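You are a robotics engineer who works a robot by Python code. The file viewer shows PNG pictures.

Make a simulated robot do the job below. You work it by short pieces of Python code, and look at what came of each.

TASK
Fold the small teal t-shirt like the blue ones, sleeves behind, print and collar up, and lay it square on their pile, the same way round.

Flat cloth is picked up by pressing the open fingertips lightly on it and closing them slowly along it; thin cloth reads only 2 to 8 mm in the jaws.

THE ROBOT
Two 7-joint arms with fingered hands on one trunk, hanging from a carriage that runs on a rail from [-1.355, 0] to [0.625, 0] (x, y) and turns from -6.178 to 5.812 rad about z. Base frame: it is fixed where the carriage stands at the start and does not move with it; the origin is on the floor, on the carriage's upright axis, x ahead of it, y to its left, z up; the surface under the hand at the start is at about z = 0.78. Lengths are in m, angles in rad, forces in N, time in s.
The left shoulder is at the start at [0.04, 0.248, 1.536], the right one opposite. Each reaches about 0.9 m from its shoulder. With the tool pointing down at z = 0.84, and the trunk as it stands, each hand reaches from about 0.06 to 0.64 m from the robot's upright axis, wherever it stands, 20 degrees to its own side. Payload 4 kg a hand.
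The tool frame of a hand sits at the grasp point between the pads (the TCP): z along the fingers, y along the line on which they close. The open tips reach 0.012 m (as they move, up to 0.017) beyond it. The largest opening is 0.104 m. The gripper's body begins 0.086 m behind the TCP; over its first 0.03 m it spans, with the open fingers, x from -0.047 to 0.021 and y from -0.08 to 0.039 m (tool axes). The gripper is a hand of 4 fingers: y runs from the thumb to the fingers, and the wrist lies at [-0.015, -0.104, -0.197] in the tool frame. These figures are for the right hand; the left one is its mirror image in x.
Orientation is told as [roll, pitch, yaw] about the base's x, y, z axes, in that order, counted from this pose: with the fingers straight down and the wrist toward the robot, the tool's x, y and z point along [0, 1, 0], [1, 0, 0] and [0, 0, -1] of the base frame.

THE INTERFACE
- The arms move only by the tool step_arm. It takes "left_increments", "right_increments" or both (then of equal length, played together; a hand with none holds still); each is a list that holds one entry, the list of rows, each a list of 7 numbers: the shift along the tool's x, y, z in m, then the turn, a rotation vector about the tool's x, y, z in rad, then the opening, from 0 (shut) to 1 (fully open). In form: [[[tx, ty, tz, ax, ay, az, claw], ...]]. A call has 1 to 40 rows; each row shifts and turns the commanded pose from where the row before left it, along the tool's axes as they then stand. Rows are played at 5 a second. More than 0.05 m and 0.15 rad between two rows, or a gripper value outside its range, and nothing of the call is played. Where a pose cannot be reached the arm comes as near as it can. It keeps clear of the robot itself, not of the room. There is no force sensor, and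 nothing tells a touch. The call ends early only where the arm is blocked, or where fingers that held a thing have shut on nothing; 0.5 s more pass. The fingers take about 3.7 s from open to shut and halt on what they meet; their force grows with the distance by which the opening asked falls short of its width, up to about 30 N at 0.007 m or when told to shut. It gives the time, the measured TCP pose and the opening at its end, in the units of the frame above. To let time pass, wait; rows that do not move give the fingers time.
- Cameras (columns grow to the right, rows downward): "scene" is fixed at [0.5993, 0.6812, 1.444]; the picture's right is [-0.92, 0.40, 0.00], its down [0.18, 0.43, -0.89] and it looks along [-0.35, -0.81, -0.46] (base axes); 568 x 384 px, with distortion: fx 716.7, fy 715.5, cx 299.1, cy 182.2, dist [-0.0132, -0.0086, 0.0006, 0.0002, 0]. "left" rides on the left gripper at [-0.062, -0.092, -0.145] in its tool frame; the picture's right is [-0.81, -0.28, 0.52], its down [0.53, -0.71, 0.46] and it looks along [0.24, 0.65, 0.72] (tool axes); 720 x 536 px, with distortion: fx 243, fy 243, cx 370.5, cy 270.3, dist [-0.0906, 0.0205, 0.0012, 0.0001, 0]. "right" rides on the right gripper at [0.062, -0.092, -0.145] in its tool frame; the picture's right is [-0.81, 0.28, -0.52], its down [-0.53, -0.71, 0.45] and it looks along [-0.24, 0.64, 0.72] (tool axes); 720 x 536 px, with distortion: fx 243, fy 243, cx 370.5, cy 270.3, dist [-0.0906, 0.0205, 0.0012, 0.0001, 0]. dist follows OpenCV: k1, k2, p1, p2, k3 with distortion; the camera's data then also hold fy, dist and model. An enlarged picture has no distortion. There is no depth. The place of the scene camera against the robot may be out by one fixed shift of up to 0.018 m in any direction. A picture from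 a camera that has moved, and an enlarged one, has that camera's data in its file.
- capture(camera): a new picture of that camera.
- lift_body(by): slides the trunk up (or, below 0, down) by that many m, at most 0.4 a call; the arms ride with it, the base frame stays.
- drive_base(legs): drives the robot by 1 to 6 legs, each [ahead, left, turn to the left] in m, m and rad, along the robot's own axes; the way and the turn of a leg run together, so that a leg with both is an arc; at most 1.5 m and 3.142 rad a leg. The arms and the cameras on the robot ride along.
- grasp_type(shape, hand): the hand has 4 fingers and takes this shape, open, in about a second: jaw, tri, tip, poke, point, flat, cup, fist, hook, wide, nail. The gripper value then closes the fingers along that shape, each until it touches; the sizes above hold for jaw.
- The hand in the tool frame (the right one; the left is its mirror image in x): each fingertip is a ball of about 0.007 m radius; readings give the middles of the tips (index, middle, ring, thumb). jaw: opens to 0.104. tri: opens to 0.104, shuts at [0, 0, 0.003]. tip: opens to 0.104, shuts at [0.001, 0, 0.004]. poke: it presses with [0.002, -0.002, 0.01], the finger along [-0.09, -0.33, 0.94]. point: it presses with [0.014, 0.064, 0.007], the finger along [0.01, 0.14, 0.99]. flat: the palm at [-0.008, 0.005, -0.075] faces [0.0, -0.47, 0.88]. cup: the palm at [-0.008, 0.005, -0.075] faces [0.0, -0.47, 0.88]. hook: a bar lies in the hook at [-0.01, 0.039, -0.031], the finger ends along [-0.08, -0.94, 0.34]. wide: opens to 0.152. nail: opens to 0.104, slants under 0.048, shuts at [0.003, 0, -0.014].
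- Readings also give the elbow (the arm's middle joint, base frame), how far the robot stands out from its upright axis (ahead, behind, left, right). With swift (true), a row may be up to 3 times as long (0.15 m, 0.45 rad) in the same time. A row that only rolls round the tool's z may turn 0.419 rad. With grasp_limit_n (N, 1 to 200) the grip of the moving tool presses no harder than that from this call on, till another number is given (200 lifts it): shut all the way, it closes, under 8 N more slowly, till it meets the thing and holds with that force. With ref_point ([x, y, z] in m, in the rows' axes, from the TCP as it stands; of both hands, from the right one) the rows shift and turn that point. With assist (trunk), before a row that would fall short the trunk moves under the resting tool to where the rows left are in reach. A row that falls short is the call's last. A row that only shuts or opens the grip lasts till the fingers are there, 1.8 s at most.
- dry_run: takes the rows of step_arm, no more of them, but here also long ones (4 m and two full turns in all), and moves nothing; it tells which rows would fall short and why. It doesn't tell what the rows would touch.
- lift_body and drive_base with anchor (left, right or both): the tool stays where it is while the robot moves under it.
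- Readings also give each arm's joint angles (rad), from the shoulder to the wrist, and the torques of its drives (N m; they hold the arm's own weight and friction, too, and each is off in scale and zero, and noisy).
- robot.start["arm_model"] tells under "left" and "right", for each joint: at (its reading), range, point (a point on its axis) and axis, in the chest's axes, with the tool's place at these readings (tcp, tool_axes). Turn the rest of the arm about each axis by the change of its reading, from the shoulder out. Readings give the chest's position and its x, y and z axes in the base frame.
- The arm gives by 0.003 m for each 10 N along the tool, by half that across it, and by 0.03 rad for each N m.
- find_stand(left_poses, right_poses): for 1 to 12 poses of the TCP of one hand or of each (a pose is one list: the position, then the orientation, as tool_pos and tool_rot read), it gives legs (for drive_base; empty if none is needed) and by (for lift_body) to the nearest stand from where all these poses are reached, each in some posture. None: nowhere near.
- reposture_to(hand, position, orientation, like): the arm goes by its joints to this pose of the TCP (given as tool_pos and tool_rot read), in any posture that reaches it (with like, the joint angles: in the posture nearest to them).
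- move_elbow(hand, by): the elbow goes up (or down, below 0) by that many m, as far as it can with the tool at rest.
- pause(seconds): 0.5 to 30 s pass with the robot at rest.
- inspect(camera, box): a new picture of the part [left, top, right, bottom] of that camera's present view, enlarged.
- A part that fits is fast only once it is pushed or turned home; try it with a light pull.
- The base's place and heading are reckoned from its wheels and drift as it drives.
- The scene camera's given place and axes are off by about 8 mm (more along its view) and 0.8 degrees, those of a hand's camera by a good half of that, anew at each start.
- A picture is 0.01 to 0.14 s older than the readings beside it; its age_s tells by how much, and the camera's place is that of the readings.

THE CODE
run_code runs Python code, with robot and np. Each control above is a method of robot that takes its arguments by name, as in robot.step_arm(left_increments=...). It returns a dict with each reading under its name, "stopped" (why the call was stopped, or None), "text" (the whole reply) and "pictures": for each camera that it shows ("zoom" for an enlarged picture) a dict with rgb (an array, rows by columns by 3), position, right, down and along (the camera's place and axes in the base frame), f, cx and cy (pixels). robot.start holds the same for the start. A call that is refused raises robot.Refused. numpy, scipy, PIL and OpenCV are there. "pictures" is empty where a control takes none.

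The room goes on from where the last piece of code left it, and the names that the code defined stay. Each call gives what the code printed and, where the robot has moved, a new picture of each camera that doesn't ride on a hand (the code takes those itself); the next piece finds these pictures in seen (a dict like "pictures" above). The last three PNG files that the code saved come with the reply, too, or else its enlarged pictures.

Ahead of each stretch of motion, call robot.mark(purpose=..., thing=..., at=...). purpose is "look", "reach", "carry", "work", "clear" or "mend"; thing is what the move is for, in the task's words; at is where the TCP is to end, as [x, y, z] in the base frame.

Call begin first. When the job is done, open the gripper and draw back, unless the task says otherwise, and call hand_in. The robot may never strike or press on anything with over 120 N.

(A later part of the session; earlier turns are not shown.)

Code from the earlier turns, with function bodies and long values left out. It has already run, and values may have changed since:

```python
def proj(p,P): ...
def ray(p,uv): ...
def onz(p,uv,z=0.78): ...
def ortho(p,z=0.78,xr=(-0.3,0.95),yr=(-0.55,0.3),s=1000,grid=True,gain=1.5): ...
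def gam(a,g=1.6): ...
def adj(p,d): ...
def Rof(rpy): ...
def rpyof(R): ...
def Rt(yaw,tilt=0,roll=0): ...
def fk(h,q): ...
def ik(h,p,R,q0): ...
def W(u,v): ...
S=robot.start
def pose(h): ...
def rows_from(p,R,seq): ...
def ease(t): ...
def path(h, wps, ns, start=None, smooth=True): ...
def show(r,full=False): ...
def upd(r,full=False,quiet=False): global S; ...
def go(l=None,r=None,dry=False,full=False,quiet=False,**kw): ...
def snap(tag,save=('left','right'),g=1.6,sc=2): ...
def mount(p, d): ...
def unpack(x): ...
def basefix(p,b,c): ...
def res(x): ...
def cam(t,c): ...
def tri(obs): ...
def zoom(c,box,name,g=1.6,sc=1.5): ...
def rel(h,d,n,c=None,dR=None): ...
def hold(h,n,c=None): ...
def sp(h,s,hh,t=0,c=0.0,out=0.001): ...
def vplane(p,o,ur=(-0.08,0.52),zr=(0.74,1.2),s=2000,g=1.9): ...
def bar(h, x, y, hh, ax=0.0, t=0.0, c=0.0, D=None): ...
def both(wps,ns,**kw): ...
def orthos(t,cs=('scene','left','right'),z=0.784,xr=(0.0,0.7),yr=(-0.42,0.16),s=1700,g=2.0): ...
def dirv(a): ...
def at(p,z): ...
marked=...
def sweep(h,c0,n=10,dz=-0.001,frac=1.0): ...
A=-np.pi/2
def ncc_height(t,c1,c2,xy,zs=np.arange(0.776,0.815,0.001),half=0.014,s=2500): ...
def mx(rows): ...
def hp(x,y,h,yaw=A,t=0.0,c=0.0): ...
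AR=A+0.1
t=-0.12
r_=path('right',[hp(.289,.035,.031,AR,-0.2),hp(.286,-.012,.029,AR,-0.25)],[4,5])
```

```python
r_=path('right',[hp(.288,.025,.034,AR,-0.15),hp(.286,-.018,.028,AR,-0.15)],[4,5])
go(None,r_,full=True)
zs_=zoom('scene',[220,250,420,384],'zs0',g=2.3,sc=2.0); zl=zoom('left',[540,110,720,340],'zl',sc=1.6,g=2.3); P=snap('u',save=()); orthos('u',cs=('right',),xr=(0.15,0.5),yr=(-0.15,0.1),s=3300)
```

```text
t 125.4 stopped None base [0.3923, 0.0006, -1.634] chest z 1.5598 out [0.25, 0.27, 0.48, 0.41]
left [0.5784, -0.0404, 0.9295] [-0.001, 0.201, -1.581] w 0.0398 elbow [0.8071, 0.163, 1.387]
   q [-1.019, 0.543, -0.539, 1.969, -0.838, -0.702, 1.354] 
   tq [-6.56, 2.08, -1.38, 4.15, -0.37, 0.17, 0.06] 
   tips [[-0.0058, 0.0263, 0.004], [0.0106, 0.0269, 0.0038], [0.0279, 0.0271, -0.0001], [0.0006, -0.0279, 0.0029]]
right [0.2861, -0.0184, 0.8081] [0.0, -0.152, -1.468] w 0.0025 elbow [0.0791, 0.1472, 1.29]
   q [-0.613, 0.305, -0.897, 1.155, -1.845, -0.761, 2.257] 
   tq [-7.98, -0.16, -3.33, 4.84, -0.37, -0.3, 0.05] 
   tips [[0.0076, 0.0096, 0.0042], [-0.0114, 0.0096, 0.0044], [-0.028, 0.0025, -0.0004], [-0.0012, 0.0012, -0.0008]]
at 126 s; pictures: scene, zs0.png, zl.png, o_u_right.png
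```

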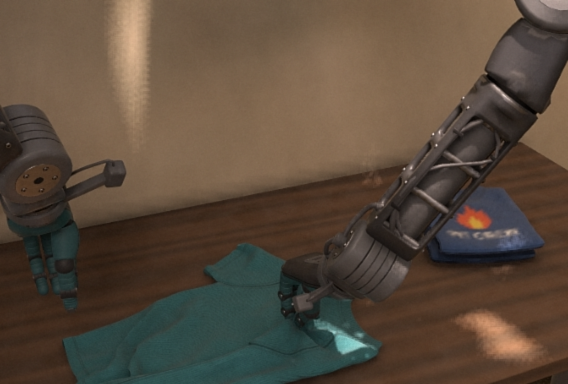

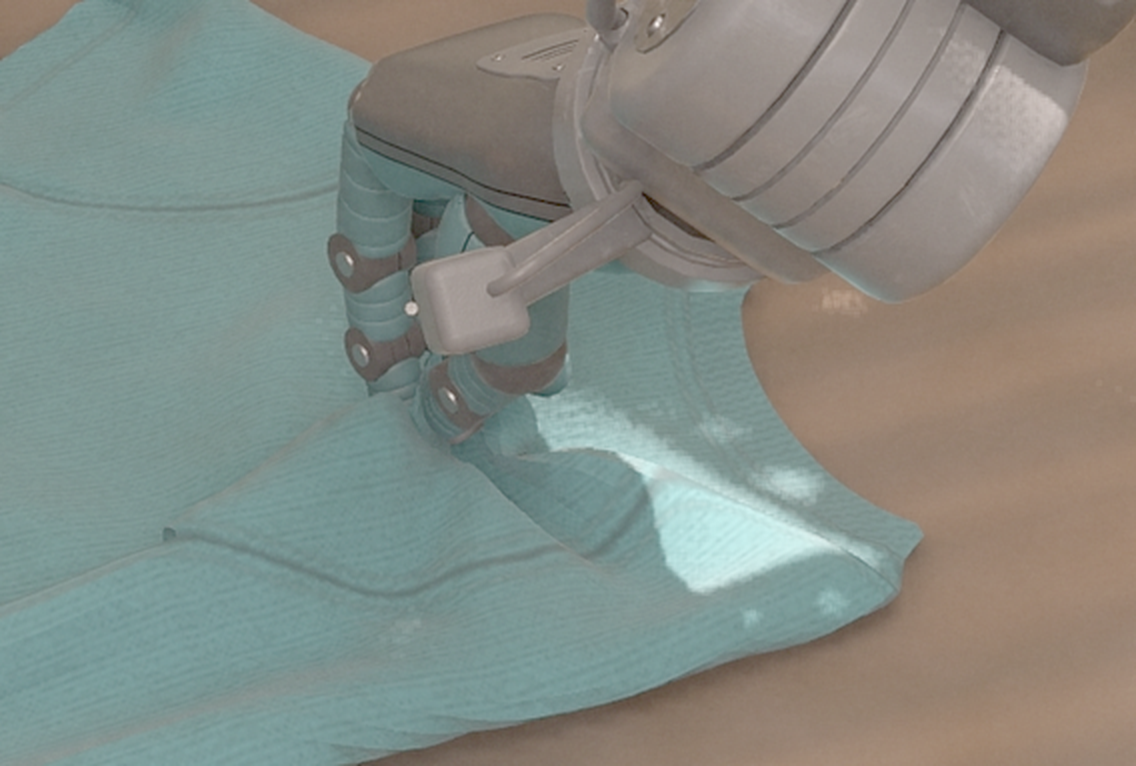

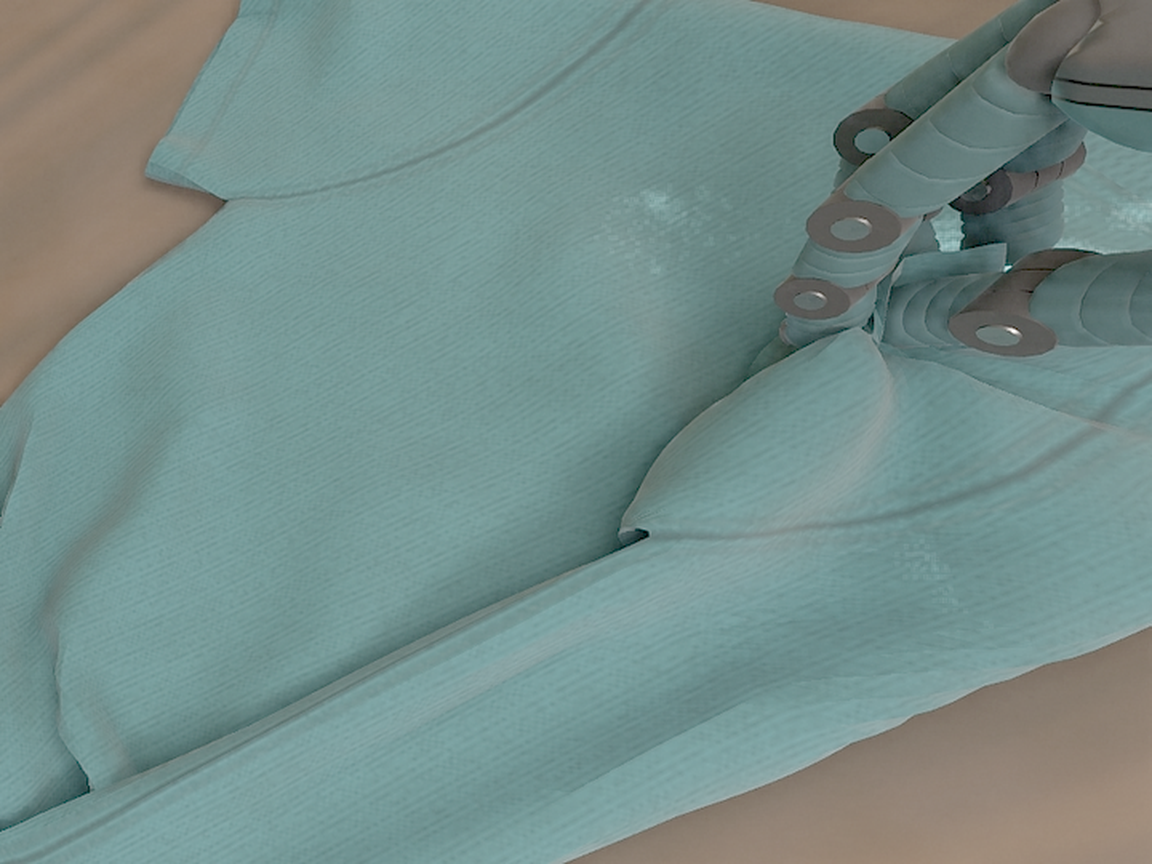

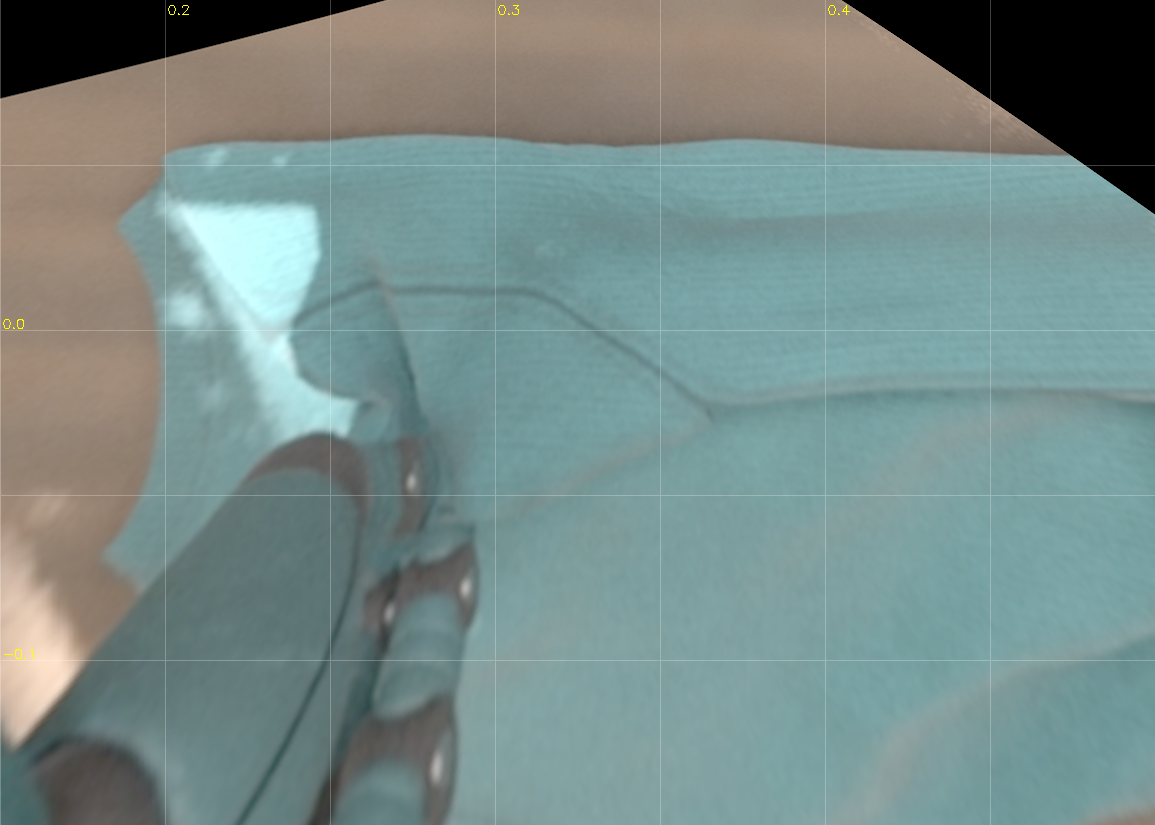

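```python
r_=path('right',[hp(.286,-.02,.018,AR,0.0,0),hp(.288,-.046,.017,AR,0.03,.5),hp(.288,-.05,.05,AR,0.05,.5),hp(.283,-.10,.12,A,0.1,.42)],[3,8,3,5],smooth=False)
go(None,r_,full=True)
zs_=zoom('scene',[220,250,420,384],'zs0',g=2.3,sc=2.0); P=snap('v',save=()); orthos('v',cs=('left','right'),xr=(0.1,0.7),yr=(-0.32,0.16),s=2000)
```

```text
t 129.8 stopped None base [0.3923, 0.0006, -1.634] chest z 1.5574 out [0.25, 0.27, 0.48, 0.4]
left [0.5783, -0.0405, 0.9295] [-0.003, 0.201, -1.581] w 0.0398 elbow [0.808, 0.1631, 1.3859]
   q [-1.025, 0.546, -0.539, 1.977, -0.836, -0.705, 1.353] 
   tq [-6.68, 1.71, -1.3, 4.22, -0.37, 0.1, 0.05] 
   tips [[-0.0058, 0.0263, 0.004], [0.0106, 0.0269, 0.0038], [0.0279, 0.0271, -0.0001], [0.0006, -0.0279, 0.0029]]
right [0.2828, -0.1008, 0.9006] [-0.002, 0.099, -1.571] w 0.0442 elbow [0.075, 0.1891, 1.32]
   q [-0.799, 0.307, -0.609, 1.806, -0.876, -0.668, 1.133] 
   tq [-6.42, 0.04, -3.24, 6.95, -0.42, 0.37, 0.15] 
   tips [[0.0064, 0.0288, 0.0041], [-0.0115, 0.0284, 0.004], [-0.0277, 0.0296, -0.0005], [-0.0005, -0.0301, 0.0038]]
at 130 s; pictures: scene, zs0.png, o_v_left.png, o_v_right.png
```

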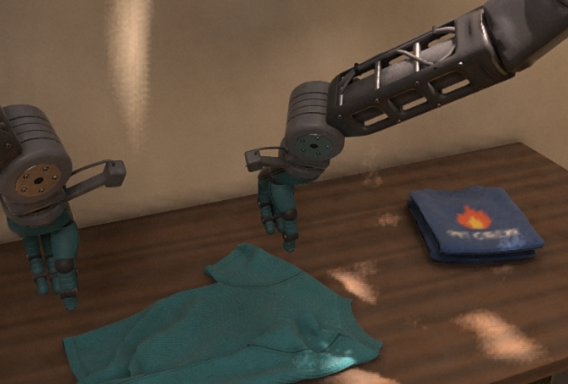

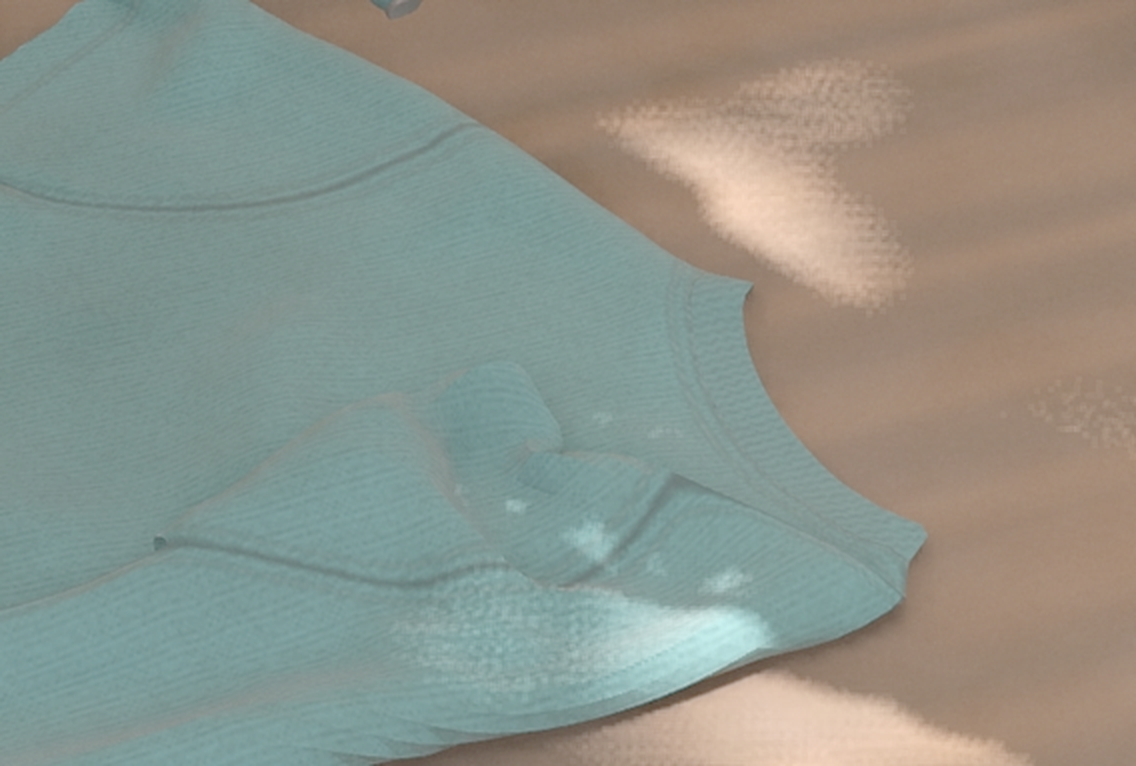

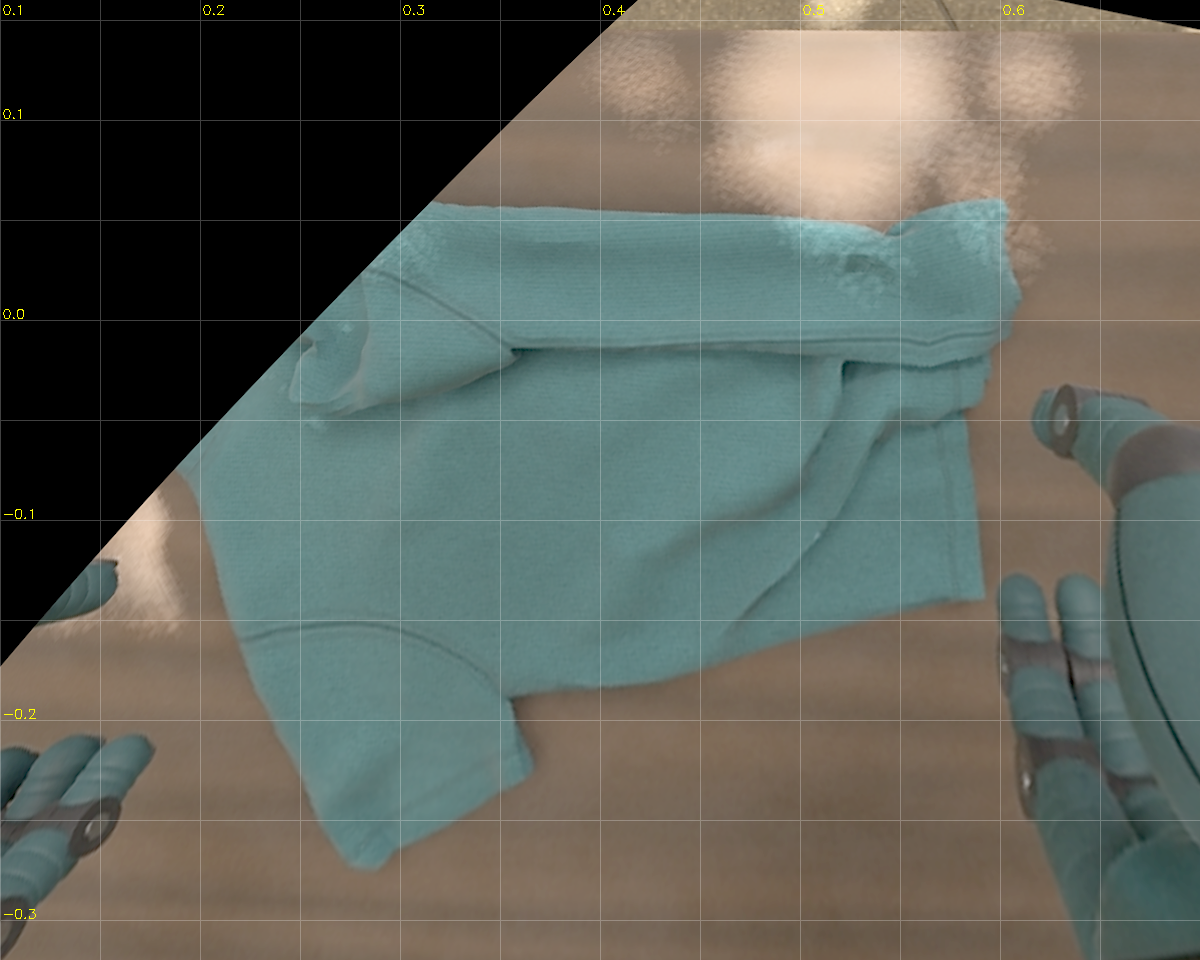

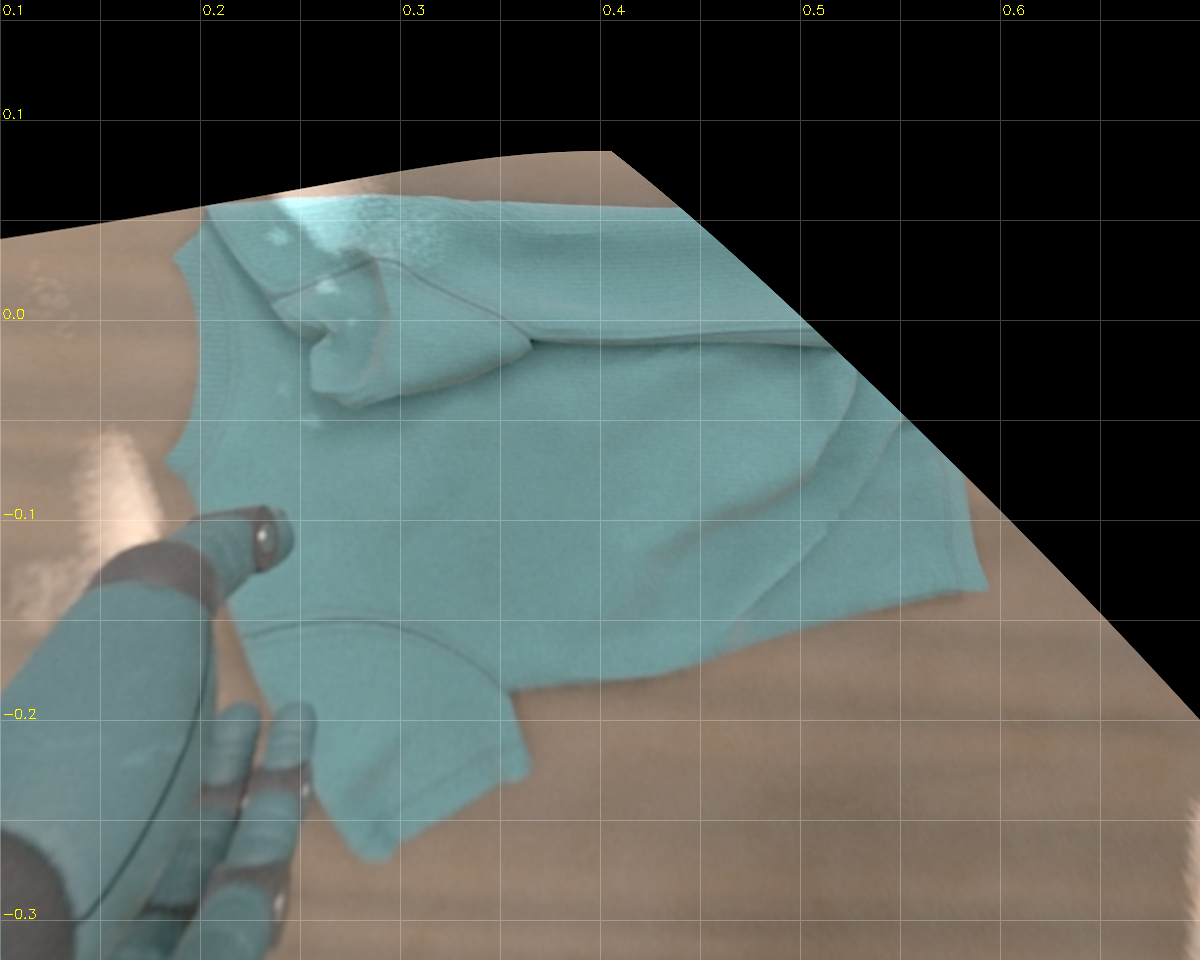

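```python
aL=np.radians(-79); aR=np.radians(-88)
corner=np.array([0.593,-0.138,0]); tip=np.array([0.284,-0.272,0])
gL=corner-dirv(aL)*0.004+dirv(aL-np.pi/2)*0.023; gR=tip-dirv(aR)*0.015; print(gL,gR)
l=path('left',[(at(gL+[0.002,0.015,0],0.865),Rt(aL,0.06),0.33),(at(gL,0.812),Rt(aL,0.04),0.31)],[7,5])
r_=path('right',[(at(gR+[0,0.025,0],0.86),Rt(aR,0.06),0.38),(at(gR,0.812),Rt(aR,0.04),0.37)],[7,5]); print(mx(l),mx(r_))
o=go(l,r_,dry=True)
if 'every row is in reach' in o['text']:
    robot.mark(purpose='reach',thing='teal t-shirt, second sleeve and hem corner',at=[float(gR[0]),float(gR[1]),0.79])
    go(l,r_,full=True); P=snap('w',save=())
    marked('w','left',(0.45,0.7),(-0.24,-0.04)); marked('w','right',(0.15,0.4),(-0.35,-0.15),z=0.783)
```

```text
[ 0.56965934 -0.1384621   0.        ] [ 0.28347651 -0.25700914  0.        ]
(np.float64(0.02), np.float64(0.051)) (np.float64(0.027), np.float64(0.01))
every row is in reach
left fingertips at the last pose, as now bent (base frame): [[0.57, -0.166, 0.807], [0.586, -0.163, 0.807], [0.603, -0.16, 0.811], [0.565, -0.111, 0.81]]
right fingertips at the last pose, as now bent (base frame): [[0.29, -0.285, 0.806], [0.273, -0.285, 0.806], [0.256, -0.287, 0.81], [0.282, -0.226, 0.809]]
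t 132.7 stopped None base [0.3923, 0.0006, -1.634] chest z 1.557 out [0.33, 0.22, 0.4, 0.37]
left [0.5703, -0.1387, 0.812] [0.0, 0.046, -1.372] w 0.0325 elbow [0.7212, 0.1121, 1.29]
   q [-0.66, 0.271, -0.52, 1.443, -1.131, -0.607, 1.726] 
   tq [-4.54, 0.83, -0.77, 3.96, -0.36, -0.11, 0.04] 
   tips [[-0.0059, 0.0235, 0.0035], [0.0113, 0.0231, 0.0043], [0.0283, 0.0244, -0.0011], [-0.0005, -0.0239, 0.0027]]
right [0.2835, -0.2565, 0.8109] [0.002, 0.044, -1.532] w 0.0398 elbow [0.102, 0.052, 1.2429]
   q [-0.302, 0.199, -0.663, 1.307, -0.724, -0.538, 1.131] 
   tq [0.5, -1.24, -1.29, 7.37, -0.28, 0.4, 0.08] 
   tips [[0.0056, 0.0261, 0.004], [-0.0106, 0.0273, 0.0038], [-0.0267, 0.0273, -0.0004], [0.0002, -0.0271, 0.0028]]
at 133 s; pictures: scene, m_w_left.png, m_w_right.png
```

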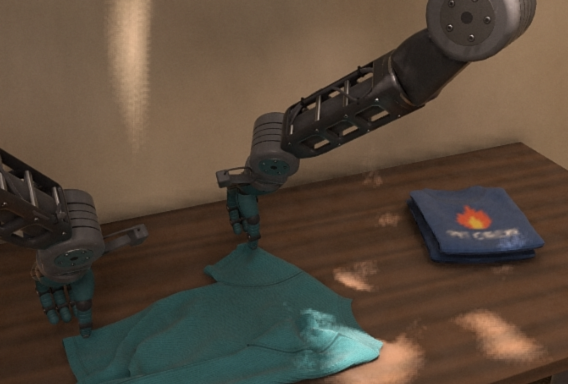

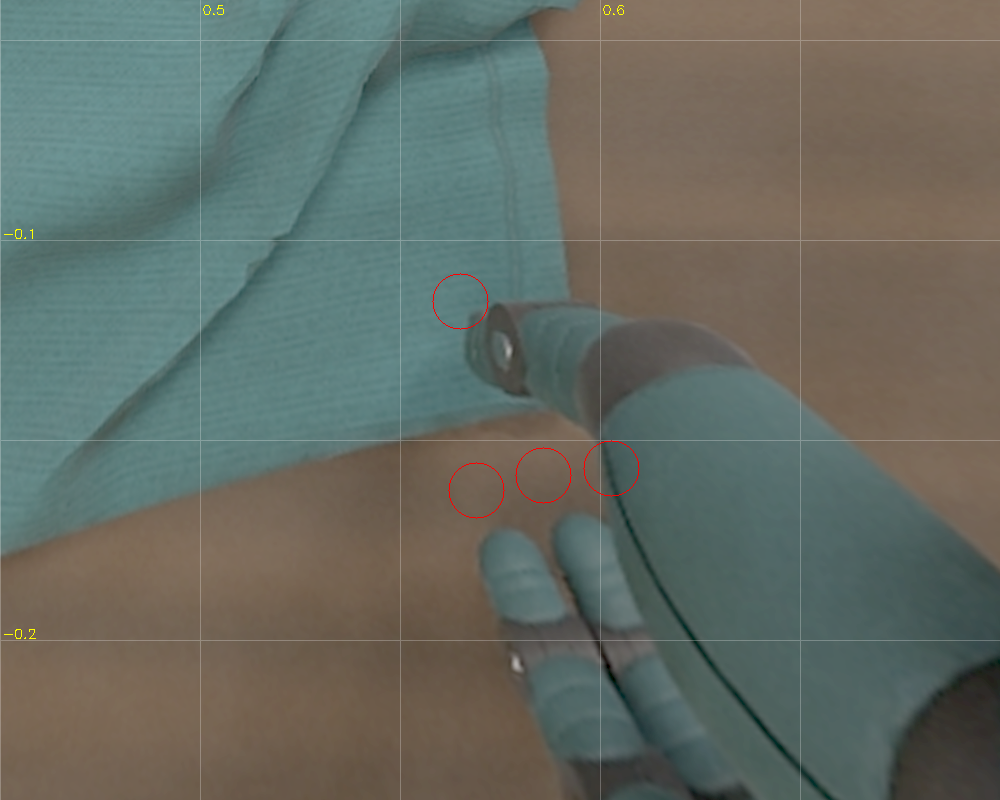

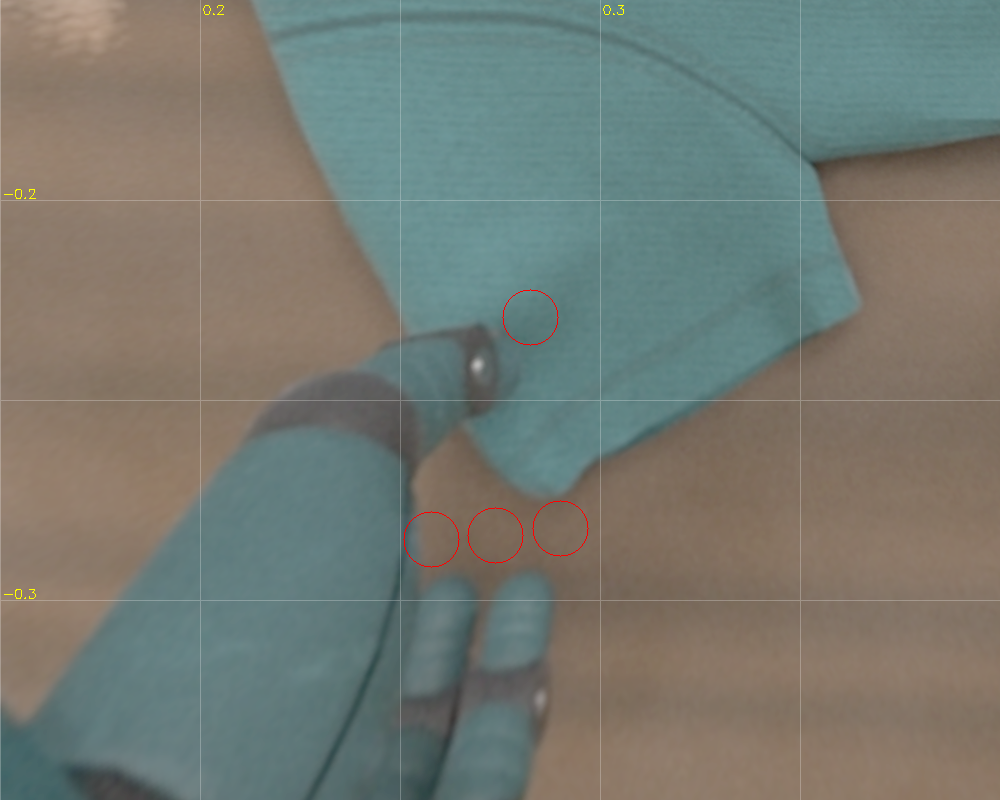

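```python
pL,RL=pose('left'); pR,RR=pose('right')
go(path('left',[(at(pL+[0.004,-0.003,0],0.790),Rt(aL,0.04),0.31)],[4]),path('right',[(at(pR+[0.005,-0.002,0],0.789),Rt(aR,0.04),0.37)],[4]),full=True)
```

```text
t 133.8 stopped None base [0.3923, 0.0006, -1.634] chest z 1.5572 out [0.33, 0.2, 0.39, 0.35]
left [0.5741, -0.1415, 0.7914] [0.002, 0.031, -1.379] w 0.0329 elbow [0.7141, 0.0997, 1.2809]
   q [-0.609, 0.248, -0.525, 1.332, -1.227, -0.576, 1.831] 
   tq [-4.5, 1.03, -0.65, 3.15, -0.34, -0.07, 0.08] 
   tips [[-0.0059, 0.0235, 0.0035], [0.0113, 0.0231, 0.0043], [0.0283, 0.0244, -0.0011], [-0.0005, -0.0239, 0.0027]]
right [0.2888, -0.2595, 0.7899] [-0.002, 0.035, -1.541] w 0.0396 elbow [0.1219, 0.04, 1.2381]
   q [-0.271, 0.133, -0.634, 1.175, -0.846, -0.478, 1.222] 
   tq [0.02, -1.24, -1.4, 6.1, -0.28, 0.34, 0.11] 
   tips [[0.0056, 0.0261, 0.004], [-0.0106, 0.0273, 0.0038], [-0.0267, 0.0273, -0.0004], [0.0002, -0.0271, 0.0028]]
at 134 s; pictures: scene
```

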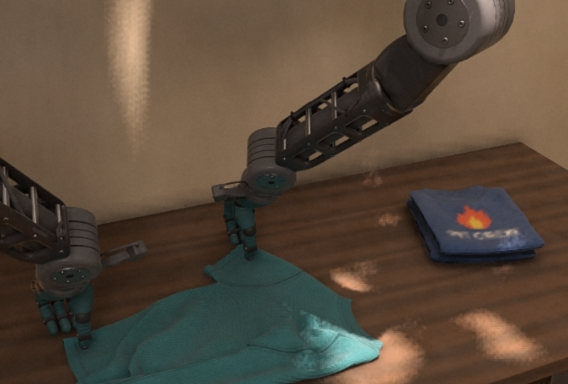

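```python
go(sweep('left',0.31,n=9,dz=-0.0012),sweep('right',0.37,n=9,dz=-0.0012),full=True)
zl=zoom('left',[280,220,480,400],'zl',sc=1.1,g=1.9)
robot.mark(purpose='work',thing='teal t-shirt: stretch the second side flat and fold it with its sleeve onto the back',at=[0.285,0.01,0.81])
pL,RL=pose('left'); pR,RR=pose('right')
l=path('left',[(at(pL+[0.003,-0.004,0],0.804),Rt(aL-0.03,0.03),0),(np.array([0.597,-0.168,0.808]),Rt(A,0.0),0)],[3,6])
r_=path('right',[(at(pR+[0,0,0],0.801),Rt(aR,0.03),0),(at(pR+[-0.004,-0.002,0],0.807),Rt(A,0.0),0)],[3,6])
go(l,r_,full=True); P=snap('x',save=()); orthos('x',cs=('scene',),xr=(0.1,0.7),yr=(-0.32,0.16),s=2000); zs_=zoom('scene',[20,220,420,384],'zs0',g=2.2,sc=2.4)
```

```text
t 136.1 stopped None base [0.3923, 0.0006, -1.634] chest z 1.5571 out [0.3, 0.21, 0.39, 0.35]
left [0.5706, -0.1275, 0.7901] [0.0, 0.028, -1.381] w 0.0046 elbow [0.7118, 0.1051, 1.2829]
   q [-0.627, 0.244, -0.536, 1.319, -1.283, -0.585, 1.887] 
   tq [-5.25, 0.47, -0.86, 2.31, 0.07, 0.19, 0.0] 
   tips [[-0.0078, 0.0105, 0.0035], [0.0118, 0.0054, 0.0026], [0.0281, 0.0048, 0.0009], [-0.001, 0.0019, -0.0021]]
right [0.2877, -0.2404, 0.789] [-0.002, 0.035, -1.541] w 0.0046 elbow [0.121, 0.0551, 1.241]
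   q [-0.316, 0.136, -0.623, 1.196, -0.904, -0.471, 1.258] 
   tq [-1.97, -1.54, -2.09, 5.31, -0.02, 0.33, 0.11] 
   tips [[0.0081, 0.0087, 0.0028], [-0.0103, 0.0084, 0.0022], [-0.0275, 0.0048, -0.0002], [0.0004, 0.0044, -0.0015]]
t 138.3 stopped None base [0.3923, 0.0006, -1.634] chest z 1.5572 out [0.3, 0.2, 0.43, 0.37]
left [0.5973, -0.1663, 0.8065] [-0.002, 0.008, -1.571] w 0.0021 elbow [0.754, 0.0899, 1.2891]
   q [-0.606, 0.379, -0.532, 1.419, -1.155, -0.461, 1.7] 
   tq [-3.19, 2.59, 0.17, 3.83, -0.37, -0.19, 0.03] 
   tips [[-0.0054, 0.0091, 0.0042], [0.0102, 0.0075, 0.0035], [0.0281, 0.0027, 0.001], [-0.0004, 0.0016, -0.001]]
right [0.2837, -0.2412, 0.8053] [-0.002, 0.007, -1.569] w 0.0039 elbow [0.1052, 0.0611, 1.2452]
   q [-0.332, 0.192, -0.675, 1.279, -0.908, -0.534, 1.326] 
   tq [0.26, -1.31, -1.37, 6.78, -0.27, 0.28, 0.09] 
   tips [[0.0076, 0.0085, 0.005], [-0.0106, 0.0076, 0.0033], [-0.0277, 0.0041, 0.001], [0.0016, 0.0032, -0.0019]]
at 139 s; pictures: scene, zl.png, o_x_scene.png, zs0.png
```

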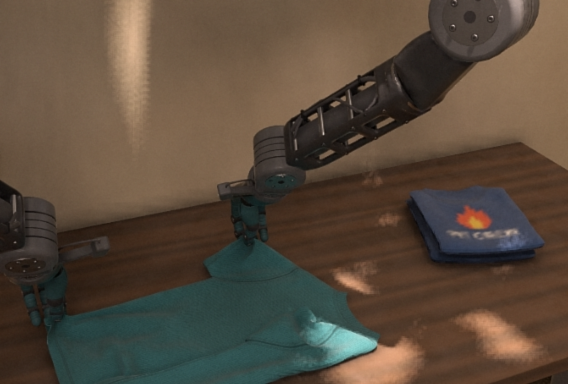

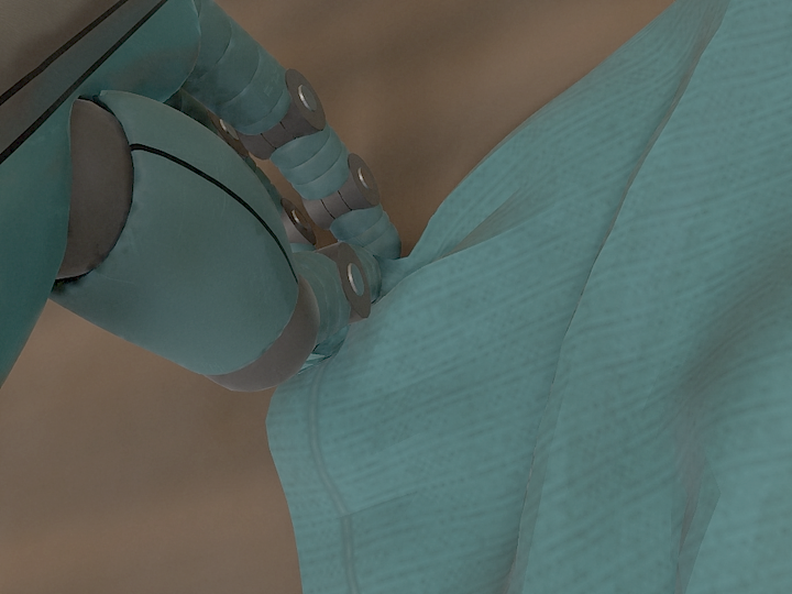

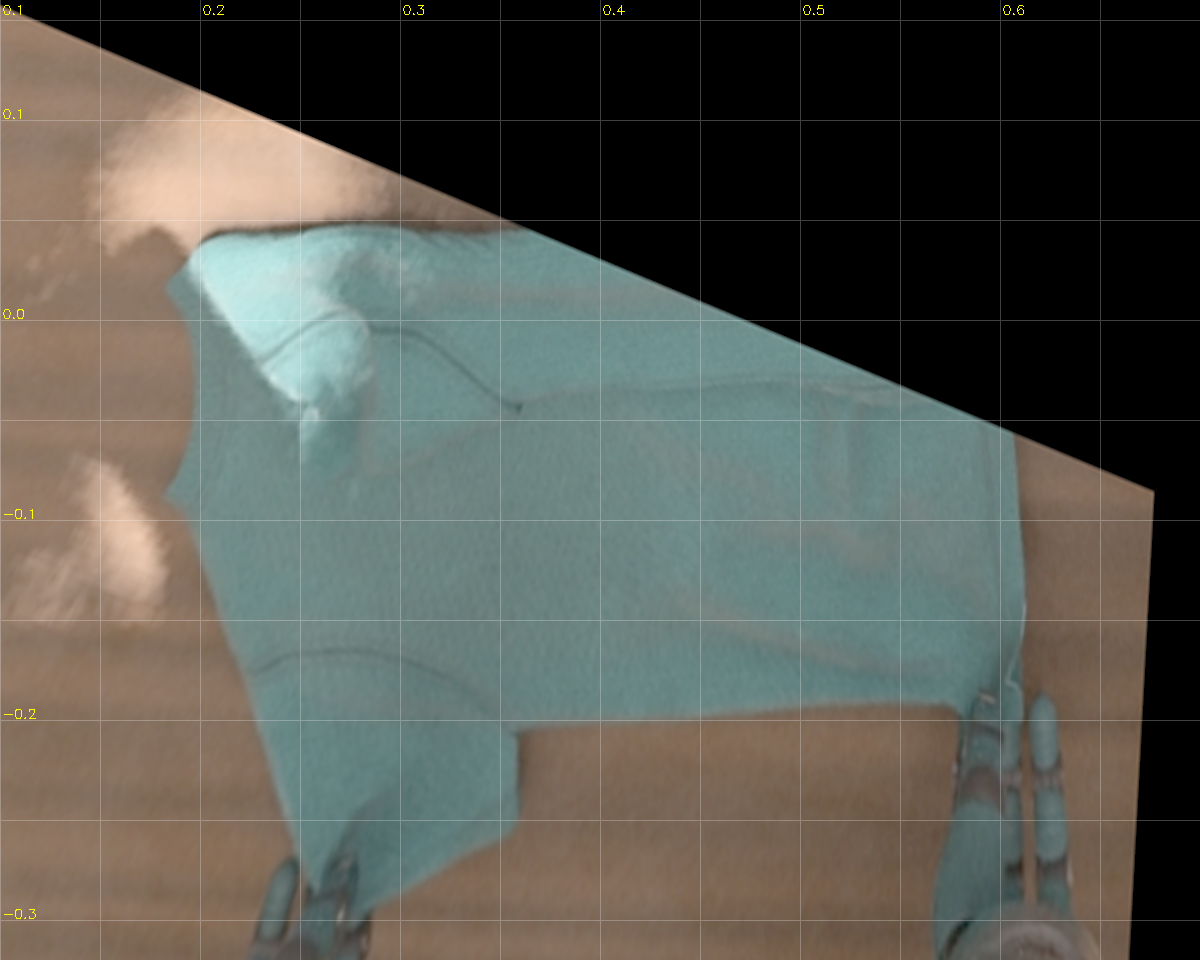

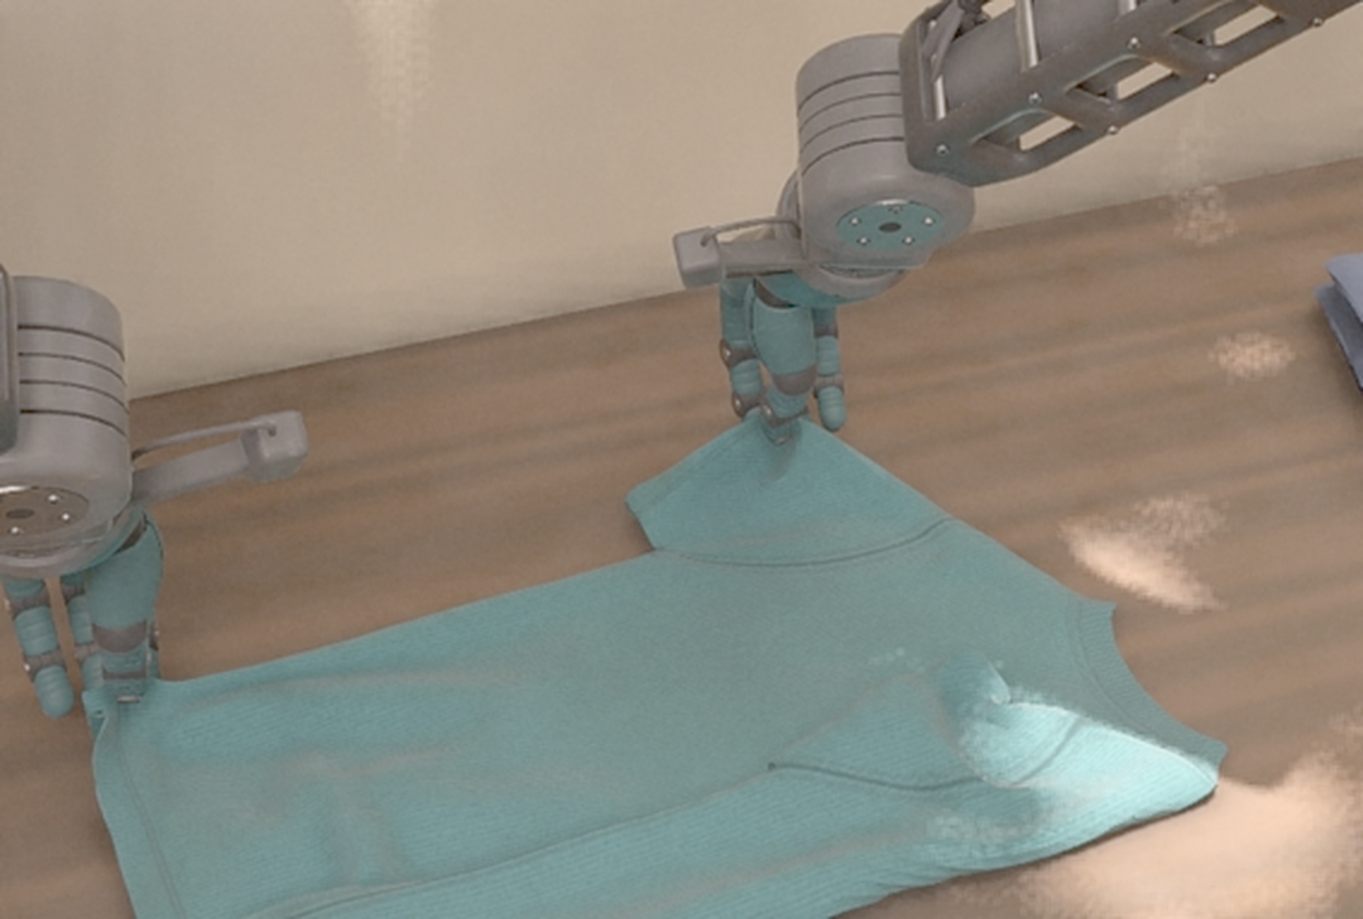

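```python
ns=[4,5,5,5]
l=path('left',[hp(.598,-.156,.041,A,-.08),hp(.599,-.128,.05,A,-.18),hp(.599,-.103,.041,A,-.28),hp(.599,-.088,.028,A,-.35)],ns)
r_=path('right',[hp(.283,-.212,.072,A,-.08),hp(.283,-.135,.107,A,-.18),hp(.283,-.062,.082,A,-.28),hp(.283,-.022,.042,A,-.35)],ns); print(mx(l),mx(r_))
o=go(l,r_,dry=True)
if 'every row is in reach' in o['text']:
    go(l,r_,full=True); P=snap('y',save=()); orthos('y',xr=(0.1,0.7),yr=(-0.25,0.16),s=2000)
```

```text
(np.float64(0.007), np.float64(0.029)) (np.float64(0.019), np.float64(0.029))
every row is in reach
left fingertips at the last pose, as now bent (base frame): [[0.593, -0.098, 0.807], [0.609, -0.095, 0.807], [0.627, -0.091, 0.808], [0.598, -0.089, 0.809]]
right fingertips at the last pose, as now bent (base frame): [[0.291, -0.032, 0.82], [0.272, -0.031, 0.821], [0.256, -0.026, 0.822], [0.284, -0.024, 0.824]]
t 142.8 stopped None base [0.3924, 0.0006, -1.634] chest z 1.5569 out [0.25, 0.2, 0.42, 0.39]
left [0.5991, -0.0875, 0.8075] [0.005, -0.351, -1.573] w 0.0004 elbow [0.7411, 0.093, 1.2861]
   q [-0.588, 0.356, -0.803, 1.054, -1.965, -0.965, 2.599] 
   tq [-5.56, 4.01, 0.57, 1.57, -0.01, -2.11, 0.0] 
   tips [[-0.0065, 0.0097, 0.0049], [0.0095, 0.0079, 0.0034], [0.0278, 0.002, 0.0004], [-0.0004, 0.0026, -0.0017]]
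right [0.2835, -0.0222, 0.8214] [0.003, -0.356, -1.573] w 0.0037 elbow [0.097, 0.139, 1.2781]
   q [-0.572, 0.253, -0.988, 0.995, -1.967, -1.059, 2.477] 
   tq [-8.21, -0.2, -3.42, 3.98, -0.41, -0.61, 0.08] 
   tips [[0.0076, 0.0085, 0.005], [-0.0106, 0.0076, 0.0033], [-0.0271, 0.0033, 0.0], [0.0016, 0.0032, -0.0019]]
at 143 s; pictures: scene, o_y_scene.png, o_y_left.png, o_y_right.png
```

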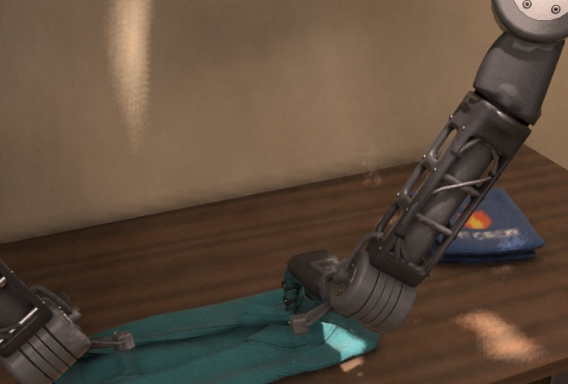

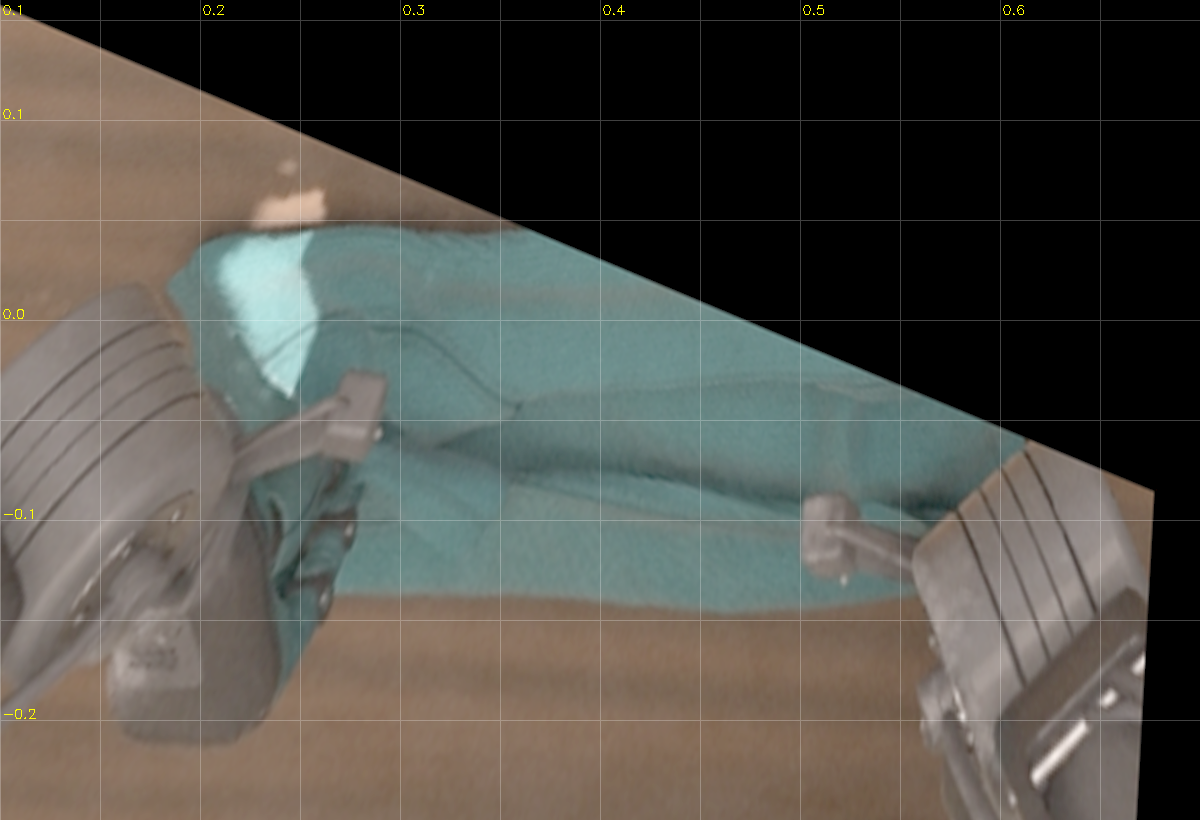

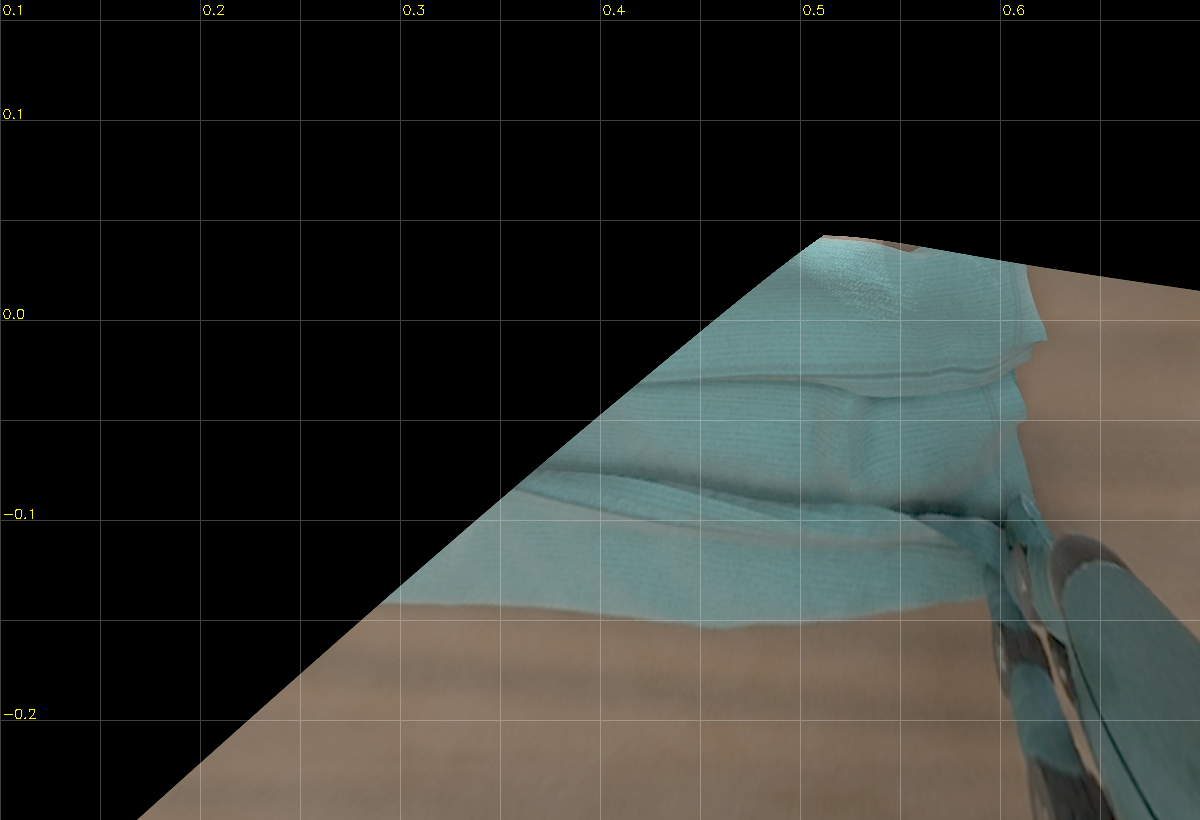

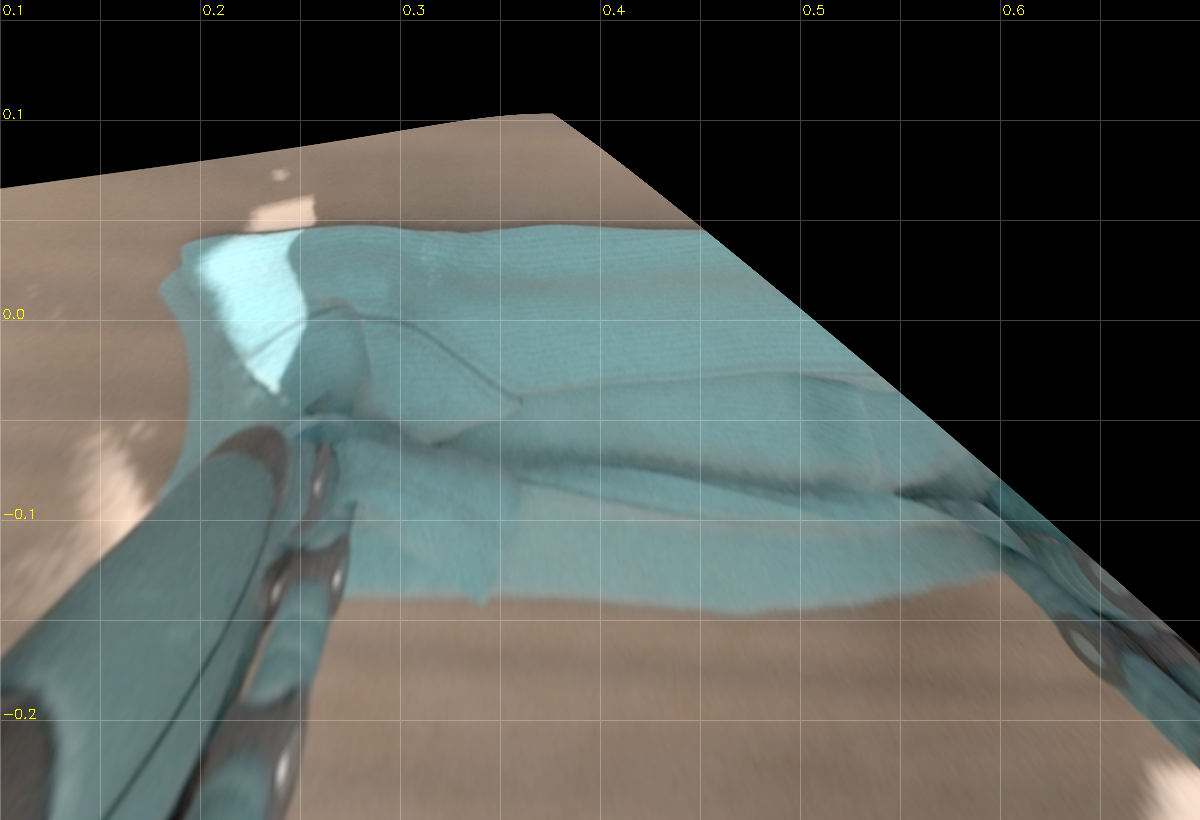

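```python
import inspect as _i
snap('c0',save=('left','right'))
orthos('c0',cs=('scene',),xr=(0.1,0.7),yr=(-0.3,0.12),s=1800)
```

```text
at 143 s; pictures: c0_left.png, c0_right.png, o_c0_scene.png
```

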